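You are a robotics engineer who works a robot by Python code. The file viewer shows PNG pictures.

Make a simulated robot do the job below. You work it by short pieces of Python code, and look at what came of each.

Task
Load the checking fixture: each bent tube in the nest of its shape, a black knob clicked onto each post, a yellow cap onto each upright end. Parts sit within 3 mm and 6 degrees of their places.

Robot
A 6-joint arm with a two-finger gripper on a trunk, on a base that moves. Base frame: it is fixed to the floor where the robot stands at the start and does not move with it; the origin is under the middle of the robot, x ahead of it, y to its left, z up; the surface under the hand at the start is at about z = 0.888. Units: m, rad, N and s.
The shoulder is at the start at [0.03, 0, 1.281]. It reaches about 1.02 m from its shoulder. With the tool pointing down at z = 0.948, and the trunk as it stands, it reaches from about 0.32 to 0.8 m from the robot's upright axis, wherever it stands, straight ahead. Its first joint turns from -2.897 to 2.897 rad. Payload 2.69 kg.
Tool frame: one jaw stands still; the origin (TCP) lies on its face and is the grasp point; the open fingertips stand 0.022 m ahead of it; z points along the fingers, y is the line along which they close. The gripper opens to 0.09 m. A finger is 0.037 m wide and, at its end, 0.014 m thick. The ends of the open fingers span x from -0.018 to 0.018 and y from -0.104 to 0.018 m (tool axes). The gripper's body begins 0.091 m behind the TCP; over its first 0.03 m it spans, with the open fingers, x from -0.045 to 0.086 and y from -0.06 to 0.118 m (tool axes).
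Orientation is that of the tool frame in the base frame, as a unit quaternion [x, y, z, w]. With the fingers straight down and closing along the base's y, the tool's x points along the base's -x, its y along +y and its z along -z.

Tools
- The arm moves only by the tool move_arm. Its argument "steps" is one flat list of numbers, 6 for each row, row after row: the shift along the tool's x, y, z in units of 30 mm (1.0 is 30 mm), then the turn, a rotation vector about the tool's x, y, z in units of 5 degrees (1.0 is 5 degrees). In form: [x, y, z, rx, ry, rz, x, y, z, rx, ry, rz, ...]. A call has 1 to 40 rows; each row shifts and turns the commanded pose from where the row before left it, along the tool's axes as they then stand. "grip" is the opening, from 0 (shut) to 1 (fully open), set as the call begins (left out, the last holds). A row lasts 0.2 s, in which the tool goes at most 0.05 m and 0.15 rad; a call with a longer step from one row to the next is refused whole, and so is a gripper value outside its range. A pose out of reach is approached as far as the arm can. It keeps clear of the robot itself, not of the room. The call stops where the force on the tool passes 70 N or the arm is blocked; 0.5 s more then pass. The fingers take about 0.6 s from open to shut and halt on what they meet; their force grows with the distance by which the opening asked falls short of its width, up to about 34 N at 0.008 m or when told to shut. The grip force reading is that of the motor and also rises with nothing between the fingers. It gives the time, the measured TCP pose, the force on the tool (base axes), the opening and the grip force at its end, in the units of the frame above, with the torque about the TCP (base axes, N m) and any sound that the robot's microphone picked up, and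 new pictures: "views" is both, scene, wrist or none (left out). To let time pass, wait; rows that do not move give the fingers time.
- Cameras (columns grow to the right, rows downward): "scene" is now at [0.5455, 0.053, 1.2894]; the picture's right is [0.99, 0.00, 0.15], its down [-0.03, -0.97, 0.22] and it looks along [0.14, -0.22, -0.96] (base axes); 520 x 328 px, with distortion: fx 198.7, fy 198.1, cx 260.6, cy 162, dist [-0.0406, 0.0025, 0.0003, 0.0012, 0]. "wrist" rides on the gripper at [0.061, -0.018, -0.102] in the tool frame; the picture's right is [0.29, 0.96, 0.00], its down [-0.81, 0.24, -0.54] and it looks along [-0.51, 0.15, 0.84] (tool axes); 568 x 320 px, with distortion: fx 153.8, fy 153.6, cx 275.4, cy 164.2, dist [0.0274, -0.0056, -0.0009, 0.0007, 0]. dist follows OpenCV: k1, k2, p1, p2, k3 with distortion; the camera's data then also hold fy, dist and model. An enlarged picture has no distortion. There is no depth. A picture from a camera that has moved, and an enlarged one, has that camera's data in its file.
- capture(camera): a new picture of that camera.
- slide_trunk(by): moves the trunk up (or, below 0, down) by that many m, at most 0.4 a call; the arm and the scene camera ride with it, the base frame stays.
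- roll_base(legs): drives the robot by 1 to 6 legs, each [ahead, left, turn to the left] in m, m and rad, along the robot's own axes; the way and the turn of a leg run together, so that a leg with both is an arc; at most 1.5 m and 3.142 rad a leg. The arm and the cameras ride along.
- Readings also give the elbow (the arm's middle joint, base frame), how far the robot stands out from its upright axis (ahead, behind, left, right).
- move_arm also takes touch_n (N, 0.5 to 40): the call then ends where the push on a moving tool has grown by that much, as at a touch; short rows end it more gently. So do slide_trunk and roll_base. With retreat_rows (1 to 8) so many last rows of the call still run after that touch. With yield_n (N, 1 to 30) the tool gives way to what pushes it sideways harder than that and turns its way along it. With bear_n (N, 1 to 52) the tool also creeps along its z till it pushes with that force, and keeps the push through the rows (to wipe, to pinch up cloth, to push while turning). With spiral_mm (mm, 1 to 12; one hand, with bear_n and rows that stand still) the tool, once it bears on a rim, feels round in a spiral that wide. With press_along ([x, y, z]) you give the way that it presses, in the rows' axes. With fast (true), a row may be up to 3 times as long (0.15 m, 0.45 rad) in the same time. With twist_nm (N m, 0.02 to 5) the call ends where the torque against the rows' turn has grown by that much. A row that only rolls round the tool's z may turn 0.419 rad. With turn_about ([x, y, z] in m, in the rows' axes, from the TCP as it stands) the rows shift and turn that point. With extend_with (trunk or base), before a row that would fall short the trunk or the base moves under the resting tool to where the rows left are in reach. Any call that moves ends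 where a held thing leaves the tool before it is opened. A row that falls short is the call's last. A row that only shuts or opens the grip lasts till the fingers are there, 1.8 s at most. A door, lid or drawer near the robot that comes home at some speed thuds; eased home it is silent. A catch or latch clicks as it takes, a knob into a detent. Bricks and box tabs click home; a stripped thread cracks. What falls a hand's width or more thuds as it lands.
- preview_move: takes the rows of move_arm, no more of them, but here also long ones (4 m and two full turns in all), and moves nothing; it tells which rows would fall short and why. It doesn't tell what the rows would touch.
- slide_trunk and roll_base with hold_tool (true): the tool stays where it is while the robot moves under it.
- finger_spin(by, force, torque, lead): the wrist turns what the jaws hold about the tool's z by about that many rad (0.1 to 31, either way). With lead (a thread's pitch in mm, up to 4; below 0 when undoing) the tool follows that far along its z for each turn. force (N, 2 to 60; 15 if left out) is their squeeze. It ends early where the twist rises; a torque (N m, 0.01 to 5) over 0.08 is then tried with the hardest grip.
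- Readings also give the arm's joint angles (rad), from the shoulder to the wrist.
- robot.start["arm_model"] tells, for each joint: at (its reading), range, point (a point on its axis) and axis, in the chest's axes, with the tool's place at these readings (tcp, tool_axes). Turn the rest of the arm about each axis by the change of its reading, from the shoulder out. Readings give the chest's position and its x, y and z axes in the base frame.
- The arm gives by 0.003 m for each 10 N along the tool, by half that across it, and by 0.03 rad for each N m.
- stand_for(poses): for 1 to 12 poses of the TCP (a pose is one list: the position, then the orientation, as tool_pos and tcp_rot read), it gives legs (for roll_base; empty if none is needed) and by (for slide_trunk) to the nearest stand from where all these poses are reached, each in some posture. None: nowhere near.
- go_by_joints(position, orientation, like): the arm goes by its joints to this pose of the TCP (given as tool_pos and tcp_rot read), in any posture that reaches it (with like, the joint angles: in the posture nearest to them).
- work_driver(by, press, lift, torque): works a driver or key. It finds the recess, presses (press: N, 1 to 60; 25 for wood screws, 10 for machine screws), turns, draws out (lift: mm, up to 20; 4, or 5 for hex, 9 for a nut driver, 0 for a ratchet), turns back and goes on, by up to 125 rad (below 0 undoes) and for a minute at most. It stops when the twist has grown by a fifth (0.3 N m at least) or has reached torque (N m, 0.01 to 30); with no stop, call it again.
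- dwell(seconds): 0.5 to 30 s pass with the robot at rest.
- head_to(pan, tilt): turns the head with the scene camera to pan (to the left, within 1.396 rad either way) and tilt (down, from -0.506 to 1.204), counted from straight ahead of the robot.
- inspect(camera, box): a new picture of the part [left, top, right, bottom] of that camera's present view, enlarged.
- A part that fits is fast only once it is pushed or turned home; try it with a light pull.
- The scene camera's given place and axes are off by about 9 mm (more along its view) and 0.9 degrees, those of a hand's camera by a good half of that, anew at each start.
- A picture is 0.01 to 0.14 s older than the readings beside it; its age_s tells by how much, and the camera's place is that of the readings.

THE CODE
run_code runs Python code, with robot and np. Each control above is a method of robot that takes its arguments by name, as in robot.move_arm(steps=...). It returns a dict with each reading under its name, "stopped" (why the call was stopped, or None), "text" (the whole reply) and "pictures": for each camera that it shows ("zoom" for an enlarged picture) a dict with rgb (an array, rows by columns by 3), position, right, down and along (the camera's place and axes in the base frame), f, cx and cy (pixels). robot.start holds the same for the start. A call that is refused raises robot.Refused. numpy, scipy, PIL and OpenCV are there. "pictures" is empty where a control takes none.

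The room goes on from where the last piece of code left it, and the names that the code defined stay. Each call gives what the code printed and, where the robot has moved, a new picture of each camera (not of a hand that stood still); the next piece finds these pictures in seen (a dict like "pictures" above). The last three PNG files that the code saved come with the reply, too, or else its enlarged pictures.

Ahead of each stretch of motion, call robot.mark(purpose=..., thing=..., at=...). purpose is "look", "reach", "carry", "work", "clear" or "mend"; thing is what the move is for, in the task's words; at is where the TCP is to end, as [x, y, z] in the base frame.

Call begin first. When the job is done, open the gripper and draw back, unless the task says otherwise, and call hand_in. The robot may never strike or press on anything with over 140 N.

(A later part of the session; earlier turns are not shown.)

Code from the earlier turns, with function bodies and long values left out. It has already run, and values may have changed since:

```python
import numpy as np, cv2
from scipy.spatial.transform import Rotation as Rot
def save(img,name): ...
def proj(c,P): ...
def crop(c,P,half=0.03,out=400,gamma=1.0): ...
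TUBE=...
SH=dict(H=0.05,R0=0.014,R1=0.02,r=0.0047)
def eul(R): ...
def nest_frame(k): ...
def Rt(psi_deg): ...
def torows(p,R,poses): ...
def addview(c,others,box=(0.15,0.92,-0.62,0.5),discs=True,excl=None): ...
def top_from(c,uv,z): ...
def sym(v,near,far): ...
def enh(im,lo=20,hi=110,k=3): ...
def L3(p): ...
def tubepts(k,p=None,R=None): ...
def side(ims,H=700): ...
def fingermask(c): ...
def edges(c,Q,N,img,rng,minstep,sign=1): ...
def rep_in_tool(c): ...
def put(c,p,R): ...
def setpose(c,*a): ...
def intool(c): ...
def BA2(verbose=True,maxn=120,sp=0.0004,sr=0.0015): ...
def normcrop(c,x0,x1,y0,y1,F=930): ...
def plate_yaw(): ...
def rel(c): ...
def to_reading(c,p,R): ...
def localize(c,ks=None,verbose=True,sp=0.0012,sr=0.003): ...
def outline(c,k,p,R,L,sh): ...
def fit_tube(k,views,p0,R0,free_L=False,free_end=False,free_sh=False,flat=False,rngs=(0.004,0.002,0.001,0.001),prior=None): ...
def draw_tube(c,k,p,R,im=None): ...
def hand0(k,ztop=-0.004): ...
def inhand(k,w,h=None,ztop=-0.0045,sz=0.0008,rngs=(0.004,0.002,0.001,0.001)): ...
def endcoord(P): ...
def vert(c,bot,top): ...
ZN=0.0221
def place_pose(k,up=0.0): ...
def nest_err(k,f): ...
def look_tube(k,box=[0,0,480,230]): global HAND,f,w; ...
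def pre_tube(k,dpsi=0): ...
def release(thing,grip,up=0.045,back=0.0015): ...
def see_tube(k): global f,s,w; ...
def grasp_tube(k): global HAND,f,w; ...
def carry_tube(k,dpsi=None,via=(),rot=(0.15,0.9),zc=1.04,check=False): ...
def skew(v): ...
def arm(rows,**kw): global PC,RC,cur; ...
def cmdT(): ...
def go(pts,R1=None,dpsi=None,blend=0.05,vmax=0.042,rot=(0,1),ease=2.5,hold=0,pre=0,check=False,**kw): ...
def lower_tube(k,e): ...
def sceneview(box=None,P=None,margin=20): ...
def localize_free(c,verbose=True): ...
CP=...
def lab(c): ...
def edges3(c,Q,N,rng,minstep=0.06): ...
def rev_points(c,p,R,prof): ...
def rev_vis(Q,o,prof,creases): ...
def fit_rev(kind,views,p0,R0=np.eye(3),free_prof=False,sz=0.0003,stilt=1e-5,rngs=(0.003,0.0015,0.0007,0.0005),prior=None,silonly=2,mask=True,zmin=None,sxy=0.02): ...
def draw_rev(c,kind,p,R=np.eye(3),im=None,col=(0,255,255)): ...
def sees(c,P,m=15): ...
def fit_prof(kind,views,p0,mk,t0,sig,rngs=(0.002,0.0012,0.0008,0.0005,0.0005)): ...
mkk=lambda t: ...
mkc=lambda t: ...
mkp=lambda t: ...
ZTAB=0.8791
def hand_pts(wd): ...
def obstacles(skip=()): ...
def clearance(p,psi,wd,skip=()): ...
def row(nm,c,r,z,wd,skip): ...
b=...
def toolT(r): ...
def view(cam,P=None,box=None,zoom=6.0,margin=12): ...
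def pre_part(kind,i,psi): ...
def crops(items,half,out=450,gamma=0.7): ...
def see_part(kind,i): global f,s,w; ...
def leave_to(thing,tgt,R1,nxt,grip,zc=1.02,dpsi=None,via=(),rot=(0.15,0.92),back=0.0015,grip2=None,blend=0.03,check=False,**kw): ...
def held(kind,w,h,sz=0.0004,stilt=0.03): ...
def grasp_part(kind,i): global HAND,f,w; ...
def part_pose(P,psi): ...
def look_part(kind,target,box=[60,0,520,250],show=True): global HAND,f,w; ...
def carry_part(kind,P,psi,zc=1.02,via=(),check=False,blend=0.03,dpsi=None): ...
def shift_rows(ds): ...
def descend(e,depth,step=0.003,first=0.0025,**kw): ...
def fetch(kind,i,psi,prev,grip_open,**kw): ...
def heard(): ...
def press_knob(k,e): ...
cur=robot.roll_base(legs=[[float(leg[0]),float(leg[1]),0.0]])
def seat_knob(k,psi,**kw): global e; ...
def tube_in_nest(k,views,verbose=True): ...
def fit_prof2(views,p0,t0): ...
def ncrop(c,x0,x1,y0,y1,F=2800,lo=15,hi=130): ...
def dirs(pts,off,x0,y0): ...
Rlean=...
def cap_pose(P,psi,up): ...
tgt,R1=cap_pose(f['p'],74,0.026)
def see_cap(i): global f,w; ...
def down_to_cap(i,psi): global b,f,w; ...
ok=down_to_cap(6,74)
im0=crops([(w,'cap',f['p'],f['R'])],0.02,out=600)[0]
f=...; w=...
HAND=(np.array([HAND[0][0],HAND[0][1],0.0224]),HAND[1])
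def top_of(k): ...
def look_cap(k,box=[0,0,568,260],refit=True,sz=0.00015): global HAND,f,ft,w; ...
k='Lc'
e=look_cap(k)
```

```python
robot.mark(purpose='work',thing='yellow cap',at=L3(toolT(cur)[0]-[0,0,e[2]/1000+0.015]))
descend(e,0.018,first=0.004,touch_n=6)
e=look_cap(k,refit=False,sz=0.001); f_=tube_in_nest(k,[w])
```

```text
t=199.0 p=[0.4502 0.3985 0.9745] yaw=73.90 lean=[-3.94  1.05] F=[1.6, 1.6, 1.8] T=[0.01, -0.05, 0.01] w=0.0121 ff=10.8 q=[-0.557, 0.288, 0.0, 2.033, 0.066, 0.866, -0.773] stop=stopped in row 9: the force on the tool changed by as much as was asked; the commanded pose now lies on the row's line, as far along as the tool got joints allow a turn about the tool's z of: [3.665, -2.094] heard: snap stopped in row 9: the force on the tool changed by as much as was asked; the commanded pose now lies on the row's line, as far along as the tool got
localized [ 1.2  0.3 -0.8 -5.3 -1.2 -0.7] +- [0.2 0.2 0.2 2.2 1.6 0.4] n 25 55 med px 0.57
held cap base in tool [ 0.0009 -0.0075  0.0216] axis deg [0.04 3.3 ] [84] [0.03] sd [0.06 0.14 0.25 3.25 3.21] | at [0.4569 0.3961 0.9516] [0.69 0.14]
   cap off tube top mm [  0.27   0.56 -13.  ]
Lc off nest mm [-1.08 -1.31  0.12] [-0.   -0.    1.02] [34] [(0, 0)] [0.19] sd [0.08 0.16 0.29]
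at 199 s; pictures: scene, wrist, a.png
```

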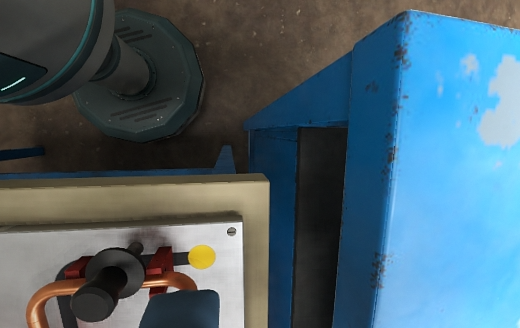

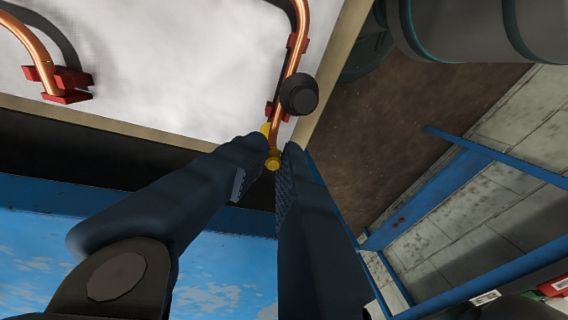

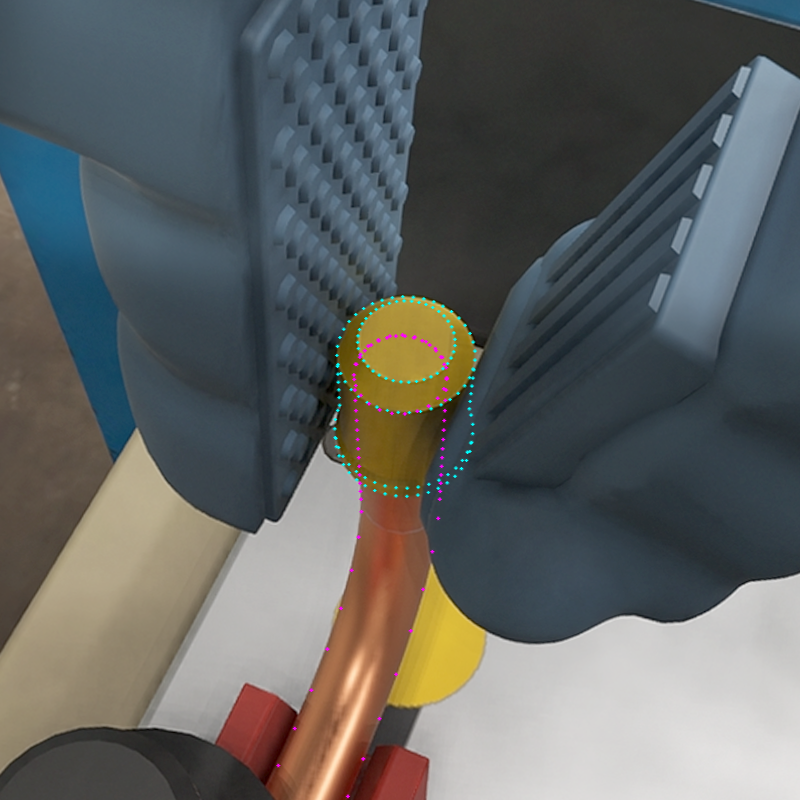

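```python
z0=toolT(cur)[0][2]
arm(shift_rows([[0,0,0.0015]]*4),touch_n=3)
print('rose',(toolT(cur)[0][2]-z0)*1000)
e2=look_cap(k,refit=False,sz=0.001)
q,Q=nest_frame(k); f_=fit_tube(k,[w],TUBE[k]['np'],TUBE[k]['nR'],rngs=(0.003,0.0015,0.001),prior=lambda p,R:(p[:2]-q[:2])/0.002); print(((f_['p']-q-[0,0,ZN])*1000).round(1),eul(f_['R']@Q.T))
```

```text
t=200.3 p=[0.4485 0.3977 0.9753] yaw=73.80 lean=[-4.03  0.98] F=[1.4, 0.2, 1.0] T=[-0.02, -0.01, -0.01] w=0.0121 ff=11.4 q=[-0.559, 0.286, 0.0, 2.035, 0.066, 0.869, -0.773] stop=stopped in row 4: the force on the tool changed by as much as was asked; the commanded pose now lies on the row's line, as far along as the tool got joints allow a turn about the tool's z of: [3.665, -2.094] heard: pop stopped in row 4: the force on the tool changed by as much as was asked; the commanded pose now lies on the row's line, as far along as the tool got
rose 0.8000000000000229
localized [ 1.9  0.9 -0.4 -5.6 -1.2  0.2] +- [0.2 0.2 0.2 2.2 1.5 0.4] n 27 57 med px 0.56
held cap base in tool [ 0.0007 -0.0076  0.0216] axis deg [0.98 3.78] [84] [0.04] sd [0.1  0.15 0.26 3.57 5.62] | at [0.456  0.396  0.9528] [ 0.06 -0.55]
   cap off tube top mm [ -0.58   0.47 -11.84]
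[ 0.3 -1.   7.8] [ 1.56 -4.53  0.38]
at 200 s; pictures: scene, wrist, a.png
```

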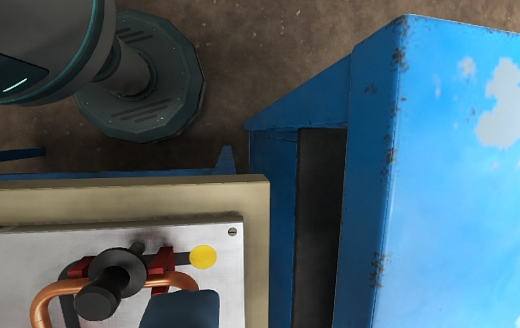

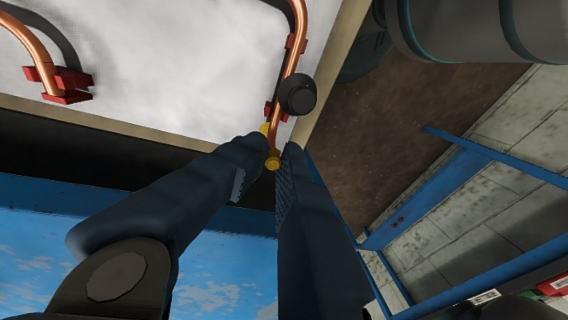

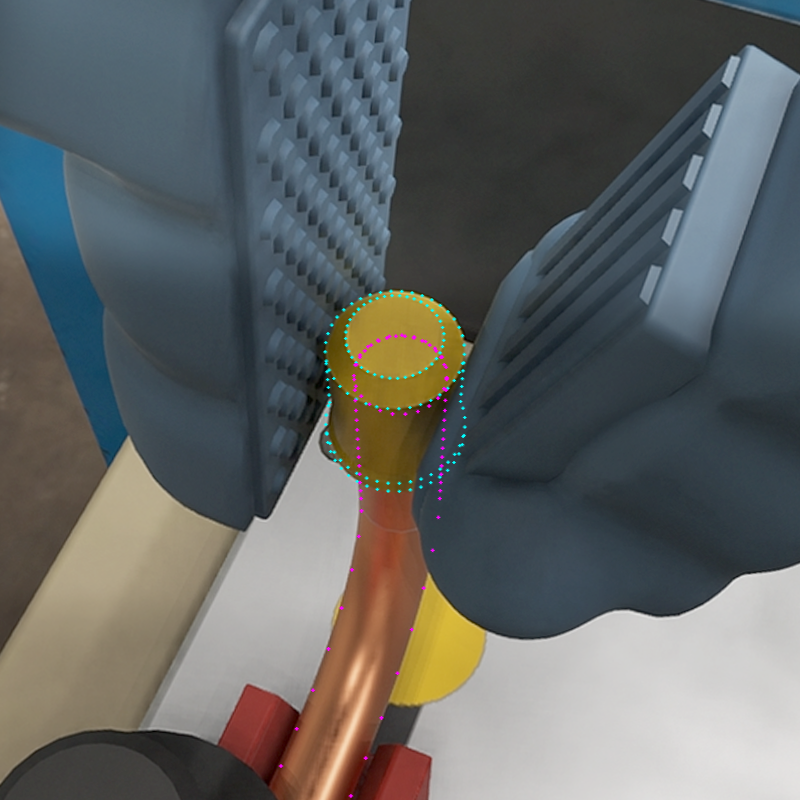

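```python
robot.mark(purpose='mend',thing='yellow cap',at=L3(toolT(cur)[0]+[0,0,0.016]))
arm(shift_rows([[0,0,0.003],[0,0,0.005],[0,0,0.005],[0,0,0.0035]]))
e=look_cap(k,sz=0.0003)
if e[2]>1.5 and np.hypot(*e[:2])<3:
    robot.mark(purpose='work',thing='yellow cap',at=L3(toolT(cur)[0]-[0,0,e[2]/1000+0.014]))
    descend(e,0.019,first=0.002,touch_n=8)
    e=look_cap(k,refit=False,sz=0.001)
```

```text
t=201.9 p=[0.4497 0.3967 0.9914] yaw=73.80 lean=[-4.03  0.98] F=[-0.5, -0.1, -0.4] T=[0.0, 0.0, -0.01] w=0.0121 ff=10.5 q=[-0.557, 0.262, 0.0, 2.016, 0.065, 0.913, -0.77] stop=None joints allow a turn about the tool's z of: [3.665, -2.094]
localized [ 0.9  1.4 -0.  -3.5 -1.7  0.2] +- [0.1 0.3 0.2 2.4 1.1 0.3] n 39 58 med px 0.44
held cap base in tool [ 0.0007 -0.0079  0.0216] axis deg [1.13 4.59] [88] [0.03] sd [0.05 0.12 0.19 3.22 2.97] | at [0.4565 0.3955 0.9693] [-0.79 -0.58]
Lc off nest mm [-1.14 -1.12  0.04] [-0.  -0.   1.1] [42] [(2, 0)] [0.09] sd [0.05 0.11 0.28]
   cap off tube top mm [-0.02  0.02  4.73]
t=204.4 p=[0.4509 0.3982 0.9737] yaw=73.90 lean=[-3.94  1.05] F=[1.1, 2.3, -0.7] T=[0.04, -0.04, 0.03] w=0.0121 ff=10.4 q=[-0.557, 0.288, 0.0, 2.033, 0.066, 0.866, -0.773] stop=stopped in row 9: the force on the tool changed by as much as was asked; the commanded pose now lies on the row's line, as far along as the tool got joints allow a turn about the tool's z of: [3.665, -2.094] heard: snap stopped in row 9: the force on the tool changed by as much as was asked; the commanded pose now lies on the row's line, as far along as the tool got
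localized [ 0.5  0.4 -0.2 -5.  -0.8 -0.9] +- [0.2 0.2 0.2 2.3 1.6 0.4] n 25 54 med px 0.54
held cap base in tool [ 0.0008 -0.0075  0.0213] axis deg [0.   3.35] [90] [0.03] sd [0.05 0.14 0.23 3.12 3.04] | at [0.457  0.3961 0.9518] [0.68 0.16]
   cap off tube top mm [  0.45   0.56 -12.77]
at 204 s; pictures: scene, wrist, a.png
```

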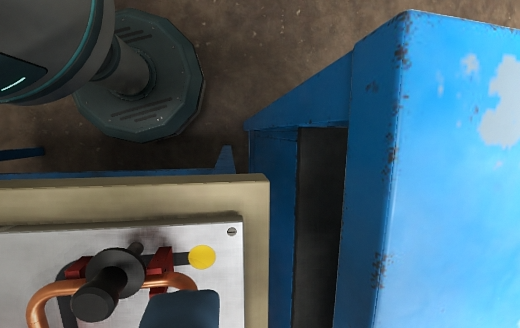

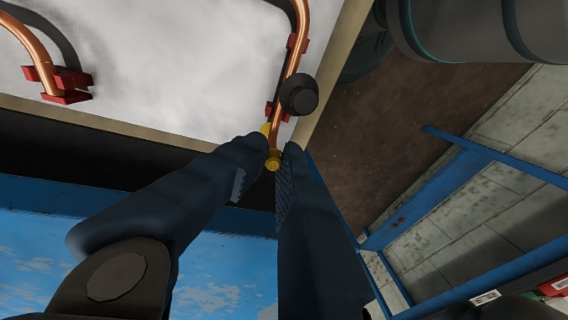

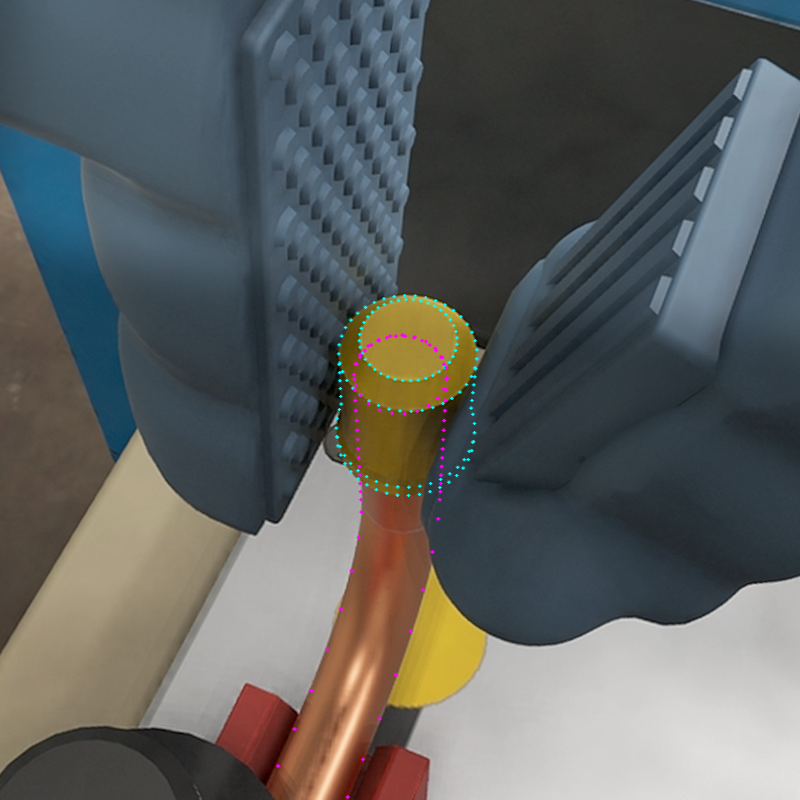

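```python
wprev=w; eprev=e.copy()
arm(shift_rows([[0,0,0.0005]]*3+[[0,0,0]]*3))
e2=look_cap(k,refit=False,sz=0.001)
def seam(ws):
    ims=[]
    for c in ws:
        v=crop(intool(c),np.array([0.001,-0.008,0.028]),0.016,out=600,gamma=0.6); ims.append(v['rgb'][::-1,::-1] if False else v['rgb'])
    save(np.hstack(ims),'b.png')
seam([wprev,w])
```

```text
t=205.6 p=[0.4502 0.3982 0.9744] yaw=73.80 lean=[-4.03  0.98] F=[-0.6, 0.7, -1.4] T=[-0.01, -0.04, 0.0] w=0.0121 ff=10.8 q=[-0.557, 0.288, 0.0, 2.033, 0.066, 0.869, -0.775] stop=None mean force: [-0.9, 0.53, -1.38] joints allow a turn about the tool's z of: [3.665, -2.094]
localized [ 1.2  0.2 -0.2 -6.1 -1.   0.2] +- [0.2 0.2 0.2 2.2 1.5 0.4] n 27 57 med px 0.59
held cap base in tool [ 0.0006 -0.0076  0.0212] axis deg [0.69 3.46] [90] [0.03] sd [0.06 0.14 0.24 3.23 3.11] | at [0.457  0.3959 0.9525] [ 0.46 -0.33]
   cap off tube top mm [  0.48   0.43 -12.01]
at 206 s; pictures: scene, wrist, a.png, b.png
```

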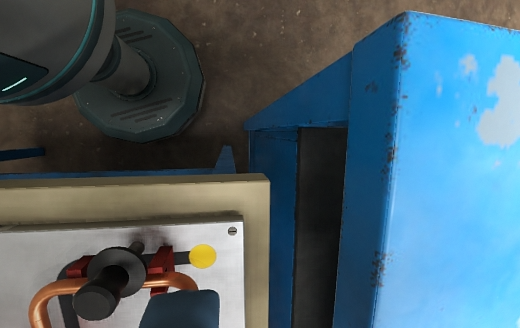

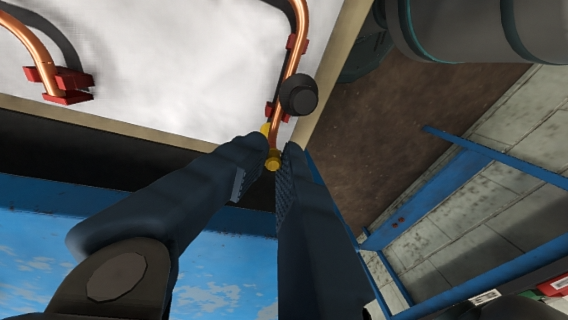

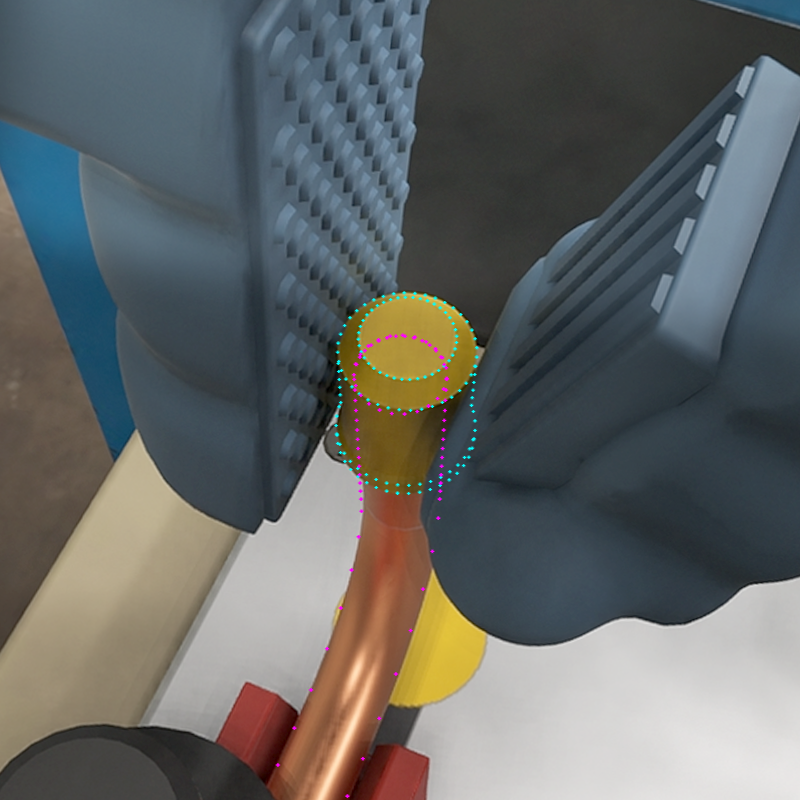

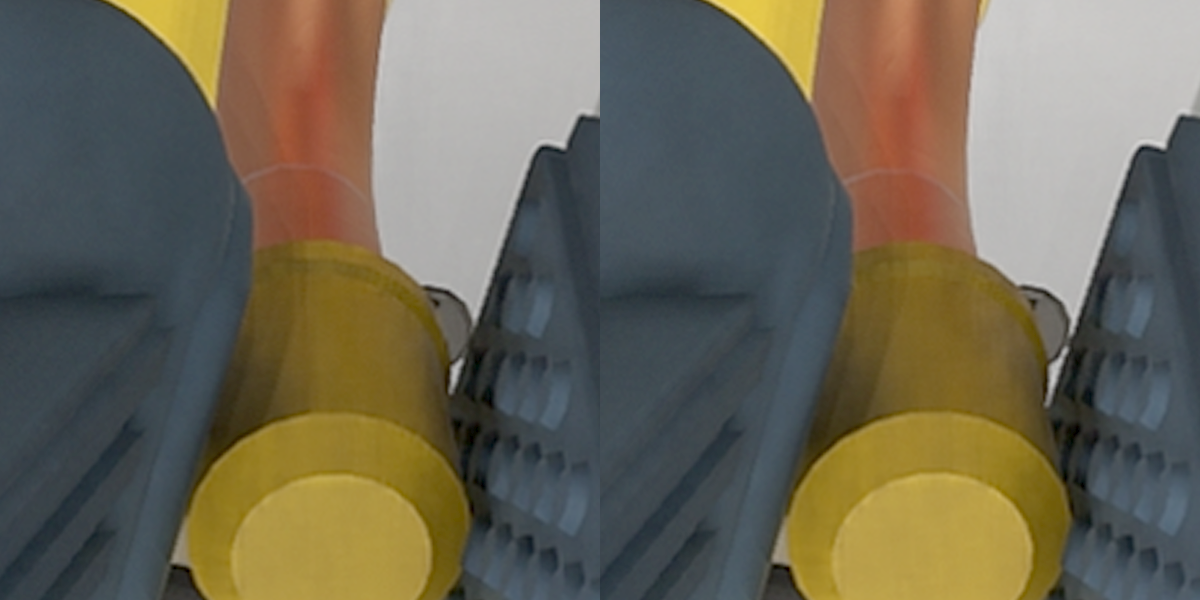

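```python
CP.pop(6)
def fetch_cap(i,psi,**kw):
    global HAND,w,f
    tgt,R1=cap_pose(CP[i],psi,0.028); kw.setdefault('blend',[0.018,0.05])
    leave_to('yellow cap',tgt,R1,'yellow cap',0.24,zc=1.02,**kw)
    if cur['stopped'] or not see_cap(i): return False
    robot.mark(purpose='reach',thing='yellow cap',at=L3(cap_pose(f['p'],psi,0)[0]))
    if not down_to_cap(i,psi): return False
    arm([0.]*6,grip=0.11)
    w=view('wrist',np.array([f['p'],f['p']+[0,0,0.018]]),margin=22); p,R=rel(w)
    HAND,f=held('cap',w,(np.array([b[0],-0.0077,0.0222]),R.T),stilt=0.06,sz=0.0002)
    save(np.hstack(crops([(w,'cap',f['p'],f['R'])],0.02,out=600)),'a.png')
    ok=0.011<cur['grip_width']<0.014 and f['n'][0]>50 and f['med'][0]<0.1
    if ok: CP.pop(i)
    return ok
def press_cap(k):
    global e
    robot.mark(purpose='work',thing='yellow cap',at=L3(toolT(cur)[0]-[0,0,e[2]/1000+0.013]))
    descend(e,0.018,first=0.004,touch_n=7); h=heard()
    e=look_cap(k,refit=False,sz=0.001); w1=w
    if not(h and 'snap' in h[0] and 'pop' not in h[0]) or e[2]>-11.8: print('NOT SEATED',h); return False
    arm(shift_rows([[0,0,0.0006]]*3+[[0,0,0]]*2)); h=heard()
    w2=view('wrist',box=[235,120,320,190]); seam([w1,w2])
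    return not h
def seat_cap(k,psi,**kw):
    global e
    kw.setdefault('blend',[0.04,0.018]); carry_part('cap',top_of(k)+[0,0,0.009],psi,zc=1.02,**kw)
    if cur['stopped']: return False
    e=look_cap(k)
    if np.hypot(*e[:2])>5 or e[2]<3.5 or f['med'][0]>0.1 or f['n'][0]<50 or ft['med'][0]>0.25 or ft['n'][0]<15: return False
    return press_cap(k)
ok=fetch_cap(5,74) and seat_cap('Z',74); print(ok)
```

```text
t=206.7 p=[0.4489 0.398  0.9752] yaw=73.80 lean=[-4.03  0.98] F=[-0.3, 0.1, 0.4] T=[0.0, 0.02, -0.03] w=0.0217 ff=0.2 q=[-0.559, 0.286, 0.0, 2.035, 0.066, 0.869, -0.771] stop=None joints allow a turn about the tool's z of: [3.665, -2.094]
t=210.7 p=[0.699  0.1204 0.9297] yaw=73.97 lean=[-4.01  1.14] F=[0.9, 0.7, 0.3] T=[-0.01, -0.02, 0.02] w=0.0217 ff=0.0 q=[0.058, 0.721, 0.0, 1.429, 0.017, 1.058, -1.354] stop=None joints allow a turn about the tool's z of: [4.363, -1.571]
   err mm [ 2.1 -0.2  0.6] rot deg [ 0.03  0.17 -0.03] rows 14
cap 5 [0.7037 0.1187 0.8789] [131] [0.04] moved mm [-0.5  0.2 -0.2] base in tool [ 0.0003 -0.0086  0.0503]
t=212.8 p=[0.6944 0.1211 0.9018] yaw=73.97 lean=[-4.01  1.14] F=[0.2, -0.3, 1.7] T=[0.02, 0.02, -0.01] w=0.0217 ff=0.1 q=[0.058, 0.745, 0.0, 1.464, 0.019, 0.998, -1.354] stop=stopped in row 7: the force on the tool changed by as much as was asked; the commanded pose now lies on the row's line, as far along as the tool got joints allow a turn about the tool's z of: [4.363, -1.571] stopped in row 7: the force on the tool changed by as much as was asked; the commanded pose now lies on the row's line, as far along as the tool got
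before closing: base in tool [ 0.     -0.0111  0.0228] [0.7034 0.1185 0.8783] [136] [0.04] tip over table 0.0008
t=213.3 p=[0.6945 0.1211 0.9018] yaw=73.97 lean=[-4.01  1.14] F=[-0.3, -0.5, 1.3] T=[0.0, 0.0, -0.01] w=0.0126 ff=13.0 q=[0.058, 0.745, 0.0, 1.463, 0.019, 1.0, -1.354] stop=None mean force: [0.05, -0.15, 1.32] joints allow a turn about the tool's z of: [4.363, -1.571]
held cap base in tool [ 0.0001 -0.009   0.0222] axis deg [-0.04  9.14] [102] [0.04] sd [0.06 0.1  0.15 3.31 3.8 ] | at [0.7015 0.119  0.879 ] [-4.79  1.44]
t=215.4 p=[0.6494 0.2112 0.9984] yaw=73.93 lean=[-9.01  2.66] F=[0.0, 0.5, 0.0] T=[0.02, 0.03, 0.01] w=0.0126 ff=12.6 q=[-0.079, 0.585, 0.0, 1.482, 0.061, 1.225, -1.232] stop=None joints allow a turn about the tool's z of: [4.189, -1.745]
   err mm [ 0.8 -1.2  1.5] rot deg [ 0.09  0.24 -0.08] rows 8
localized [ 0.8  0.2  0.1 -1.2 -1.2 -0.5] +- [0.1 0.1 0.1 0.3 0.4 0.2] n 211 98 med px 0.22
held cap base in tool [ 0.0001 -0.009   0.0221] axis deg [-0.12  9.26] [96] [0.04] sd [0.06 0.09 0.13 3.31 3.17] | at [0.6553 0.2099 0.9752] [0.07 0.09]
Z off nest mm [0.27 1.18 0.14] [ 0.   -0.    0.12] [54] [(2, 0)] [0.06] sd [0.09 0.25 0.27]
   cap off tube top mm [ 1.74 -0.85 10.59]
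t=217.9 p=[0.6457 0.2119 0.974 ] yaw=74.02 lean=[-8.78  2.54] F=[1.0, -2.1, 1.6] T=[0.01, -0.06, -0.03] w=0.0126 ff=12.6 q=[-0.082, 0.604, 0.0, 1.517, 0.063, 1.169, -1.232] stop=stopped in row 10: the force on the tool changed by as much as was asked; the commanded pose now lies on the row's line, as far along as the tool got joints allow a turn about the tool's z of: [4.189, -1.745] heard: snap stopped in row 10: the force on the tool changed by as much as was asked; the commanded pose now lies on the row's line, as far along as the tool got
localized [ 2.4  0.9  0.9 -0.2  0.1 -2.4] +- [0.  0.1 0.1 0.3 0.4 0.2] n 185 97 med px 0.27
held cap base in tool [ 0.0002 -0.0089  0.022 ] axis deg [-0.38  8.71] [96] [0.03] sd [0.07 0.15 0.23 3.17 3.23] | at [0.6531 0.2111 0.9518] [0.52 0.23]
   cap off tube top mm [ -0.45   0.36 -12.89]
t=219.0 p=[0.6459 0.2117 0.976 ] yaw=74.02 lean=[-8.78  2.54] F=[3.1, -2.1, -0.3] T=[-0.06, -0.11, 0.0] w=0.0126 ff=11.5 q=[-0.082, 0.6, 0.0, 1.52, 0.061, 1.168, -1.232] stop=None mean force: [2.5, -1.78, -0.56] joints allow a turn about the tool's z of: [4.189, -1.745]
True
at 219 s; pictures: scene, wrist, a.png, b.png
```

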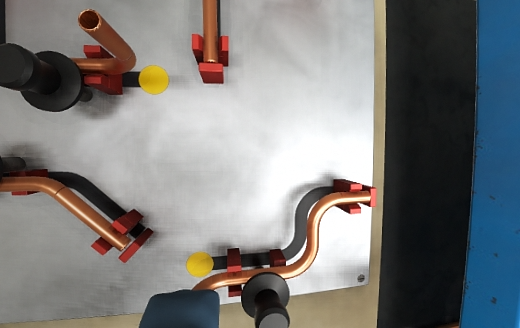

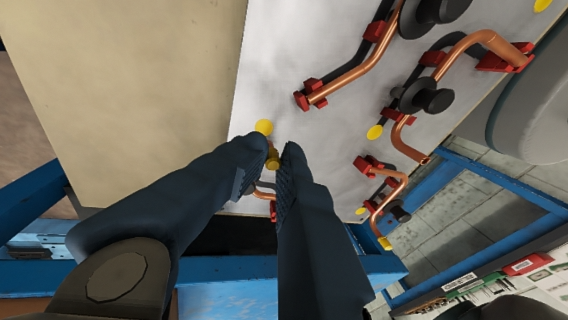

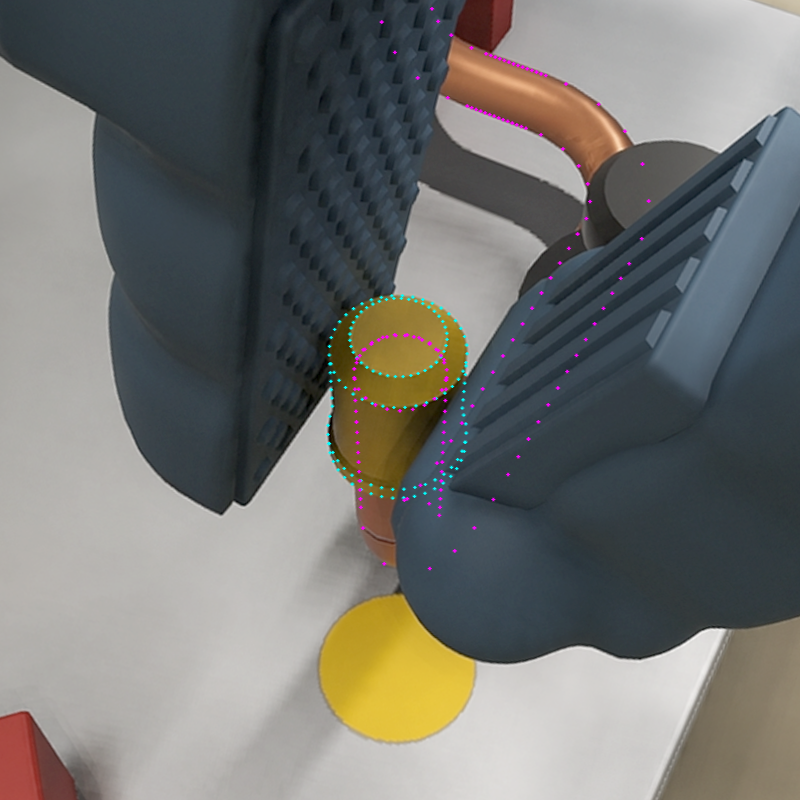

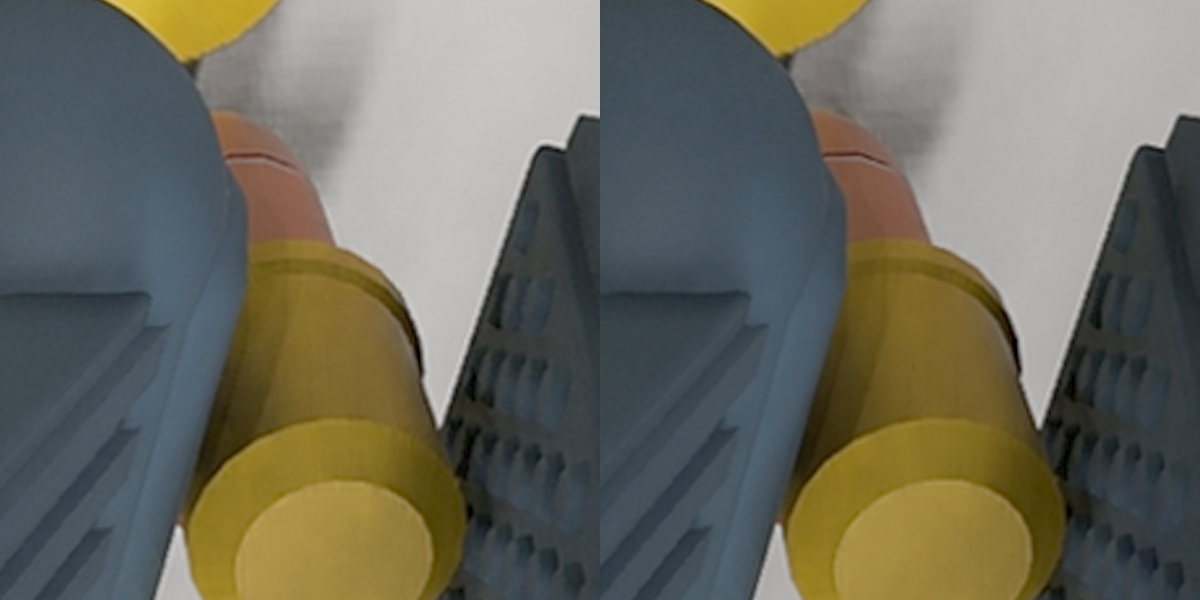

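```python
def cap_pose(P,psi,up):
    R=Rlean(psi); tip=P+Rt(psi)[:,1]*(0.0065+0.002)+[0,0,up]; return tip-R[:,2]*0.022,R
def refit_tubes(ks,c=None):
    c=c or localize(view('wrist',box=[0,0,568,270]))
    for k in ks:
        f_=tube_in_nest(k,[c])
        if f_['n'][0]>40 and f_['med'][0]<0.2: TUBE[k]['np'],TUBE[k]['nR']=f_['p'],f_['R']
refit_tubes(['Lb','V'],w)
ok=fetch_cap(4,76) and seat_cap('Lb',78); print(ok)
```

```text
Lb off nest mm [-1.15 -0.34  0.51] [-0.   -0.    0.14] [85] [(14, 0)] [0.11] sd [0.2  0.11 0.12]
V off nest mm [-0.25 -0.49  0.21] [ 0.   -0.    0.38] [44] [(0, 2)] [0.13] sd [0.28 0.19 0.24]
t=220.2 p=[0.6452 0.2133 0.975 ] yaw=74.35 lean=[-8.86  2.6 ] F=[-0.3, -0.1, -0.5] T=[-0.01, 0.0, 0.0] w=0.0218 ff=0.0 q=[-0.084, 0.597, 0.0, 1.524, 0.061, 1.169, -1.237] stop=None joints allow a turn about the tool's z of: [4.189, -1.745]
t=222.5 p=[0.7136 0.0612 0.9298] yaw=76.01 lean=[-4.12  1.  ] F=[0.5, -0.3, 0.1] T=[-0.02, -0.04, 0.02] w=0.0218 ff=0.0 q=[0.148, 0.768, 0.0, 1.335, 0.01, 1.107, -1.478] stop=None joints allow a turn about the tool's z of: [4.363, -1.396]
   err mm [1.5 1.  0.8] rot deg [0.03 0.24 0.01] rows 9
cap 4 [0.7191 0.0592 0.8783] [132] [0.05] moved mm [ 0.2  0.7 -0.8] base in tool [ 0.0006 -0.0096  0.0509]
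t=224.6 p=[0.7113 0.0598 0.9019] yaw=76.01 lean=[-4.12  1.  ] F=[0.3, 0.1, 1.4] T=[-0.01, -0.02, 0.01] w=0.0218 ff=0.2 q=[0.148, 0.798, 0.0, 1.361, 0.01, 1.051, -1.478] stop=stopped in row 7: the force on the tool changed by as much as was asked; the commanded pose now lies on the row's line, as far along as the tool got joints allow a turn about the tool's z of: [4.363, -1.396] stopped in row 7: the force on the tool changed by as much as was asked; the commanded pose now lies on the row's line, as far along as the tool got
before closing: base in tool [-0.0002 -0.009   0.0226] [0.7184 0.0583 0.8787] [135] [0.03] tip over table 0.0009
t=225.2 p=[0.7113 0.0598 0.9019] yaw=76.01 lean=[-4.12  1.  ] F=[-0.6, 0.8, 0.2] T=[-0.01, 0.02, -0.02] w=0.0127 ff=8.8 q=[0.15, 0.798, 0.0, 1.36, 0.01, 1.052, -1.48] stop=None mean force: [0.42, 0.62, 1.29] joints allow a turn about the tool's z of: [4.363, -1.396]
held cap base in tool [-0.0003 -0.0073  0.0221] axis deg [-0.19  2.85] [102] [0.04] sd [0.05 0.1  0.15 3.15 3.06] | at [0.7168 0.0587 0.8793] [ 1.41 -0.12]
t=228.0 p=[0.4924 0.2245 0.9955] yaw=77.99 lean=[-2.76  0.86] F=[-0.6, -0.5, 0.9] T=[-0.03, 0.0, 0.01] w=0.0127 ff=8.7 q=[-0.161, 0.201, 0.0, 2.089, 0.03, 0.895, -1.215] stop=None joints allow a turn about the tool's z of: [4.189, -1.745]
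   err mm [-1.2  1.4 -1. ] rot deg [ 0.08  0.01 -0.02] rows 12
localized [ 0.5  0.1 -0.1  1.3  1.9 -1.3] +- [0.1 0.1 0.1 1.1 0.8 0.2] n 111 73 med px 0.26
held cap base in tool [-0.0003 -0.0075  0.0221] axis deg [-0.16  3.36] [86] [0.03] sd [0.05 0.09 0.13 3.15 2.97] | at [0.4991 0.2236 0.9729] [-0.39 -0.08]
Lb off nest mm [-0.45 -0.81  0.33] [-0.    0.   -0.42] [60] [(0, 0)] [0.11] sd [0.05 0.15 0.25]
   cap off tube top mm [-1.28  1.93  8.09]
t=230.7 p=[0.4952 0.222  0.9748] yaw=77.83 lean=[-2.83  0.95] F=[0.3, 0.3, 0.9] T=[0.05, -0.05, -0.01] w=0.0127 ff=8.6 q=[-0.154, 0.239, 0.0, 2.108, 0.033, 0.836, -1.225] stop=stopped in row 9: the force on the tool changed by as much as was asked; the commanded pose now lies on the row's line, as far along as the tool got joints allow a turn about the tool's z of: [4.189, -1.745] heard: snap stopped in row 9: the force on the tool changed by as much as was asked; the commanded pose now lies on the row's line, as far along as the tool got
localized [ 0.2  0.9 -0.9  1.9  1.2  1.1] +- [0.2 0.1 0.2 1.2 1.4 0.3] n 83 57 med px 0.33
held cap base in tool [-0.0002 -0.0072  0.0217] axis deg [-0.79  2.44] [88] [0.03] sd [0.06 0.14 0.24 3.16 3.28] | at [0.5013 0.2219 0.9518] [0.69 0.23]
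   cap off tube top mm [  0.91   0.24 -13.05]
t=231.7 p=[0.4945 0.2214 0.9756] yaw=77.83 lean=[-2.83  0.95] F=[0.7, 1.3, -1.4] T=[0.04, 0.0, 0.0] w=0.0127 ff=9.0 q=[-0.152, 0.236, 0.0, 2.108, 0.033, 0.841, -1.227] stop=None mean force: [1.82, 1.05, -1.27] joints allow a turn about the tool's z of: [4.189, -1.745]
True
at 232 s; pictures: scene, wrist, a.png, b.png
```

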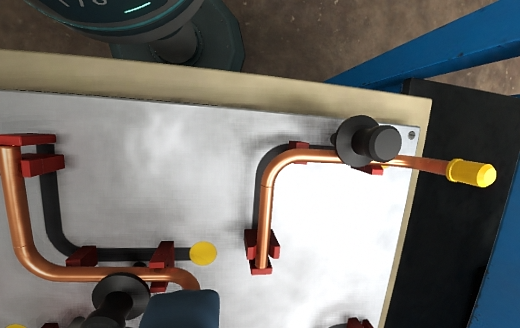

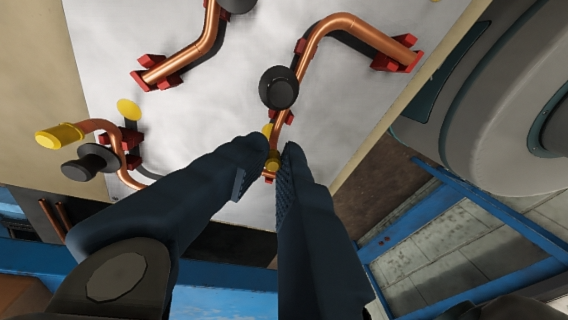

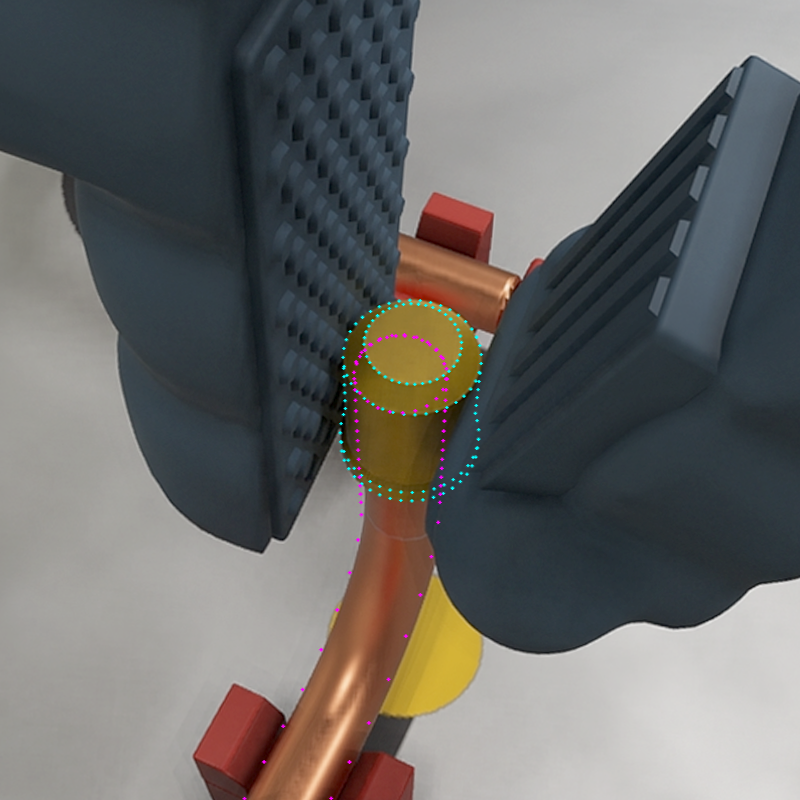

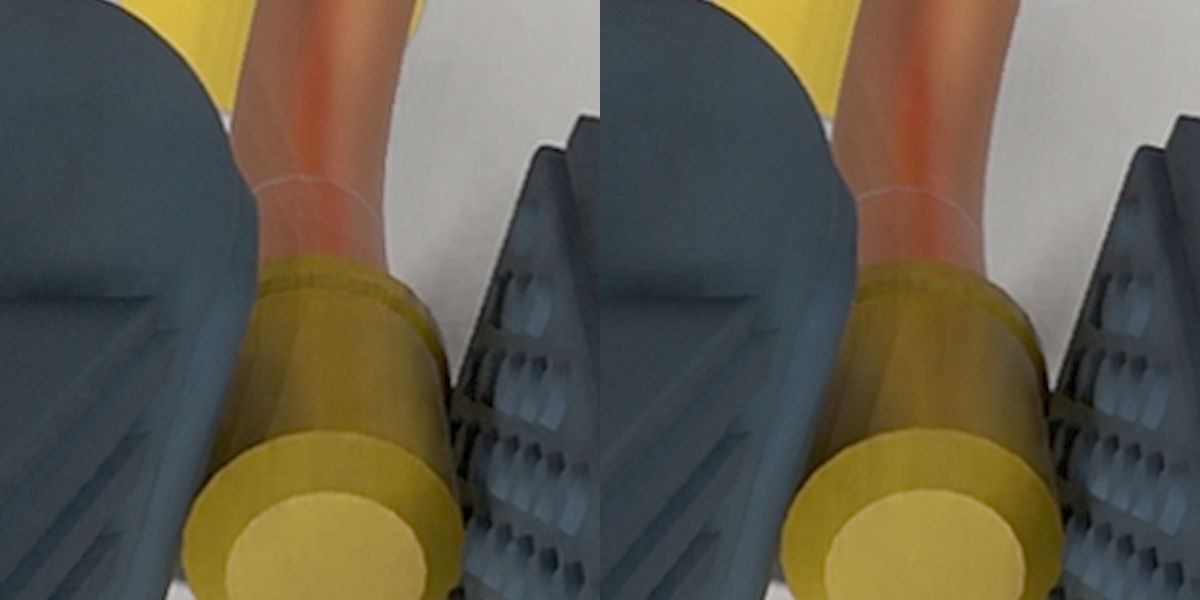

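```python
ok=fetch_cap(3,55) and seat_cap('V',40); print(ok)
```

```text
t=232.6 p=[0.493  0.2225 0.9743] yaw=77.83 lean=[-2.83  0.95] F=[0.2, -0.1, 0.3] T=[-0.02, 0.01, -0.02] w=0.0213 ff=0.2 q=[-0.154, 0.234, 0.0, 2.112, 0.033, 0.841, -1.225] stop=None joints allow a turn about the tool's z of: [4.189, -1.745]
t=235.7 p=[0.7828 0.0554 0.9289] yaw=55.34 lean=[-3.06  2.14] F=[0.4, 0.3, -0.2] T=[0.01, 0.01, -0.01] w=0.0213 ff=0.1 q=[0.148, 0.955, 0.0, 0.972, 0.031, 1.271, -1.121] stop=None joints allow a turn about the tool's z of: [4.014, -1.745]
   err mm [ 0.3 -2.7 -0. ] rot deg [-0.13 -0.22  0.33] rows 13
cap 3 [0.7884 0.0546 0.8783] [134] [0.04] moved mm [ 0.2  0.5 -0.7] base in tool [-0.0025 -0.0084  0.0501]
t=237.8 p=[0.7846 0.061  0.9023] yaw=55.44 lean=[-3.06  2.14] F=[0.7, 0.4, 1.3] T=[-0.01, -0.02, 0.01] w=0.0213 ff=0.0 q=[0.141, 0.984, 0.0, 0.99, 0.031, 1.223, -1.115] stop=stopped in row 7: the force on the tool changed by as much as was asked; the commanded pose now lies on the row's line, as far along as the tool got joints allow a turn about the tool's z of: [4.014, -1.745] stopped in row 7: the force on the tool changed by as much as was asked; the commanded pose now lies on the row's line, as far along as the tool got
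before closing: base in tool [ 0.0025 -0.0081  0.0228] [0.7886 0.0553 0.879 ] [134] [0.04] tip over table 0.0012
t=238.6 p=[0.7841 0.0615 0.9023] yaw=55.44 lean=[-3.17  2.34] F=[-1.2, 1.0, 1.8] T=[0.05, -0.02, 0.01] w=0.0133 ff=10.5 q=[0.141, 0.984, 0.0, 0.99, 0.033, 1.225, -1.115] stop=None mean force: [0.67, -0.34, 1.14] joints allow a turn about the tool's z of: [4.014, -1.745]
held cap base in tool [ 0.0023 -0.0081  0.0223] axis deg [0.07 5.35] [103] [0.04] sd [0.04 0.1  0.15 3.26 3.01] | at [0.7882 0.0559 0.8795] [-1.28  0.64]
t=241.4 p=[0.5252 0.062  0.9967] yaw=40.04 lean=[-3.23  4.18] F=[-0.1, 0.3, 1.1] T=[0.02, -0.01, 0.05] w=0.012 ff=10.3 q=[0.23, 0.288, 0.0, 1.962, 0.07, 0.965, -0.969] stop=None joints allow a turn about the tool's z of: [3.84, -1.92]
   err mm [-3.6 -1.2  0. ] rot deg [ 0.13 -0.27  0.01] rows 12
localized [1.2 0.5 0.  0.1 3.7 1.2] +- [0.1 0.1 0.1 0.4 0.5 0.2] n 222 87 med px 0.28
held cap base in tool [ 0.0022 -0.0081  0.0224] axis deg [0.21 5.49] [96] [0.04] sd [0.05 0.09 0.13 3.67 2.8 ] | at [0.5285 0.0566 0.9737] [-0.25 -0.12]
V off nest mm [-1.22 -1.07 -0.01] [ 0.   -0.    0.32] [10] [(0, 0)] [0.07] sd [0.16 0.79 0.3 ]
   cap off tube top mm [-1.32 -0.02  9.2 ]
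False
at 241 s; pictures: scene, wrist, a.png
```

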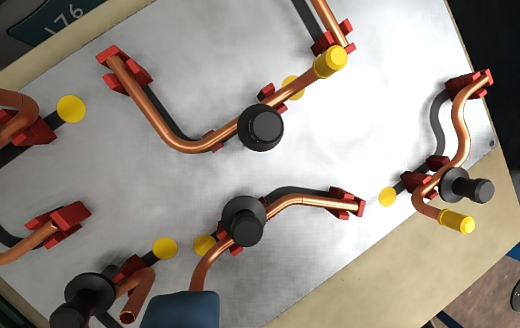

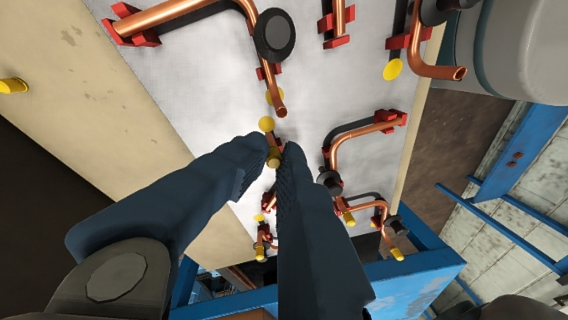

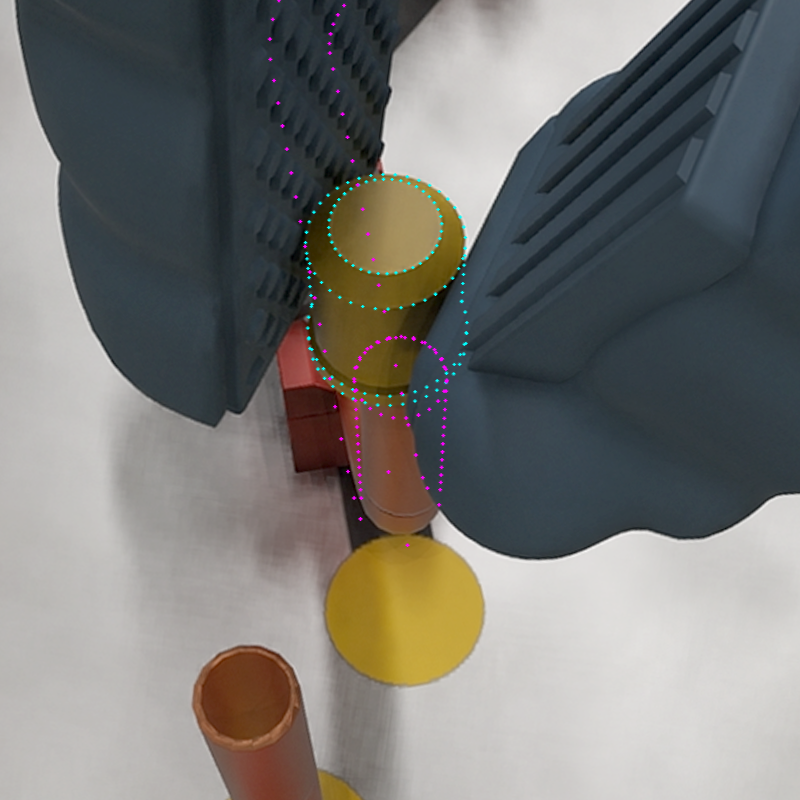

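```python
s=localize_free(sceneview([0,0,520,328]))
TUBE['V']['np'],TUBE['V']['nR']=nest_frame('V')[0]+[0,0,ZN],nest_frame('V')[1]
for k in ('La','V'):
    ft=tube_in_nest(k,[w,s]); TUBE[k]['np'],TUBE[k]['nR']=ft['p'],ft['R']
e=(f['p']-top_of('V'))*1000; print(e)
ims=[]
for c in (w,s):
    v=crop(c,top_of('V')-[0,0,0.015],0.03,out=700,gamma=0.7); im=v['rgb'].copy()
    Q,N,s_=outline(v,'V',TUBE['V']['np'],TUBE['V']['nR'],None,SH); a=np.linspace(0,2*np.pi,24); Q=np.vstack([Q,top_of('V')+np.c_[np.cos(a),np.sin(a),0*a]*SH['r']])
    for u in proj(v,Q):
        if abs(u).max()<1e4: cv2.circle(im,(int(u[0]*8),int(u[1]*8)),10,(255,0,255),-1,cv2.LINE_AA,3)
    ims.append(im)
save(np.hstack(ims),'a.png')
```

```text
localized [0.9 0.6 0.1 0.1 0.1 0.4] +- [0.  0.  0.  0.3 0.3 0.1] n 240 127 med px 0.41
La off nest mm [ 0.3  -0.22  0.91] [ 0.   -0.    0.08] [42, 41] [(14, 0), (14, 0)] [0.07, 0.08] sd [0.04 0.05 0.09]
V off nest mm [ 0.01 -0.47  0.38] [ 0.  -0.   0.3] [6, 52] [(0, 0), (0, 0)] [0.49, 0.12] sd [0.1  0.18 0.15]
[-2.54760352 -0.62093027  8.80156997]
at 241 s; pictures: a.png
```

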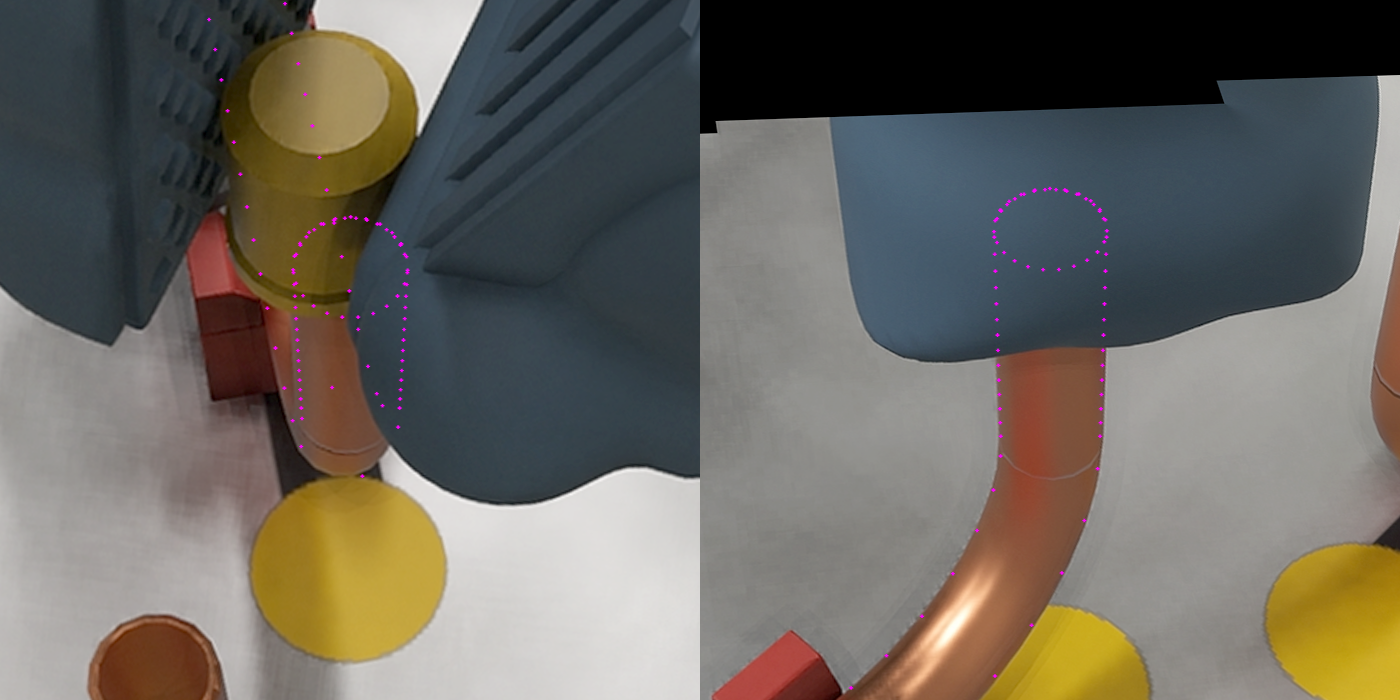

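```python
TUBE['V']['np']=TUBE['V']['np']+[-0.00025,0.0003,0]; e=(f['p']-top_of('V'))*1000
ok=press_cap('V'); print(ok)
```

```text
t=244.0 p=[0.5303 0.0633 0.9741] yaw=40.17 lean=[-3.45  4.1 ] F=[0.3, -0.8, 2.1] T=[-0.03, -0.02, -0.01] w=0.012 ff=10.2 q=[0.225, 0.33, 0.0, 1.972, 0.072, 0.913, -0.967] stop=stopped in row 9: the force on the tool changed by as much as was asked; the commanded pose now lies on the row's line, as far along as the tool got joints allow a turn about the tool's z of: [3.84, -1.92] heard: snap stopped in row 9: the force on the tool changed by as much as was asked; the commanded pose now lies on the row's line, as far along as the tool got
localized [ 0.9 -0.1 -0.2  0.1 -0.  -1.9] +- [0.  0.  0.1 0.4 0.4 0.2] n 223 84 med px 0.33
held cap base in tool [ 0.0023 -0.0073  0.0224] axis deg [-0.54  2.54] [98] [0.03] sd [0.05 0.13 0.21 3.43 3.01] | at [0.5328 0.0578 0.951 ] [ 2.22 -1.83]
   cap off tube top mm [  1.94   0.26 -13.91]
t=245.0 p=[0.5297 0.063  0.9739] yaw=40.18 lean=[-3.34  4.14] F=[0.2, 1.0, -1.0] T=[-0.04, -0.03, -0.01] w=0.012 ff=9.6 q=[0.227, 0.325, 0.0, 1.976, 0.072, 0.913, -0.969] stop=None mean force: [0.77, 0.65, -1.56] joints allow a turn about the tool's z of: [3.84, -1.92]
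True
at 245 s; pictures: scene, wrist, a.png, b.png
```

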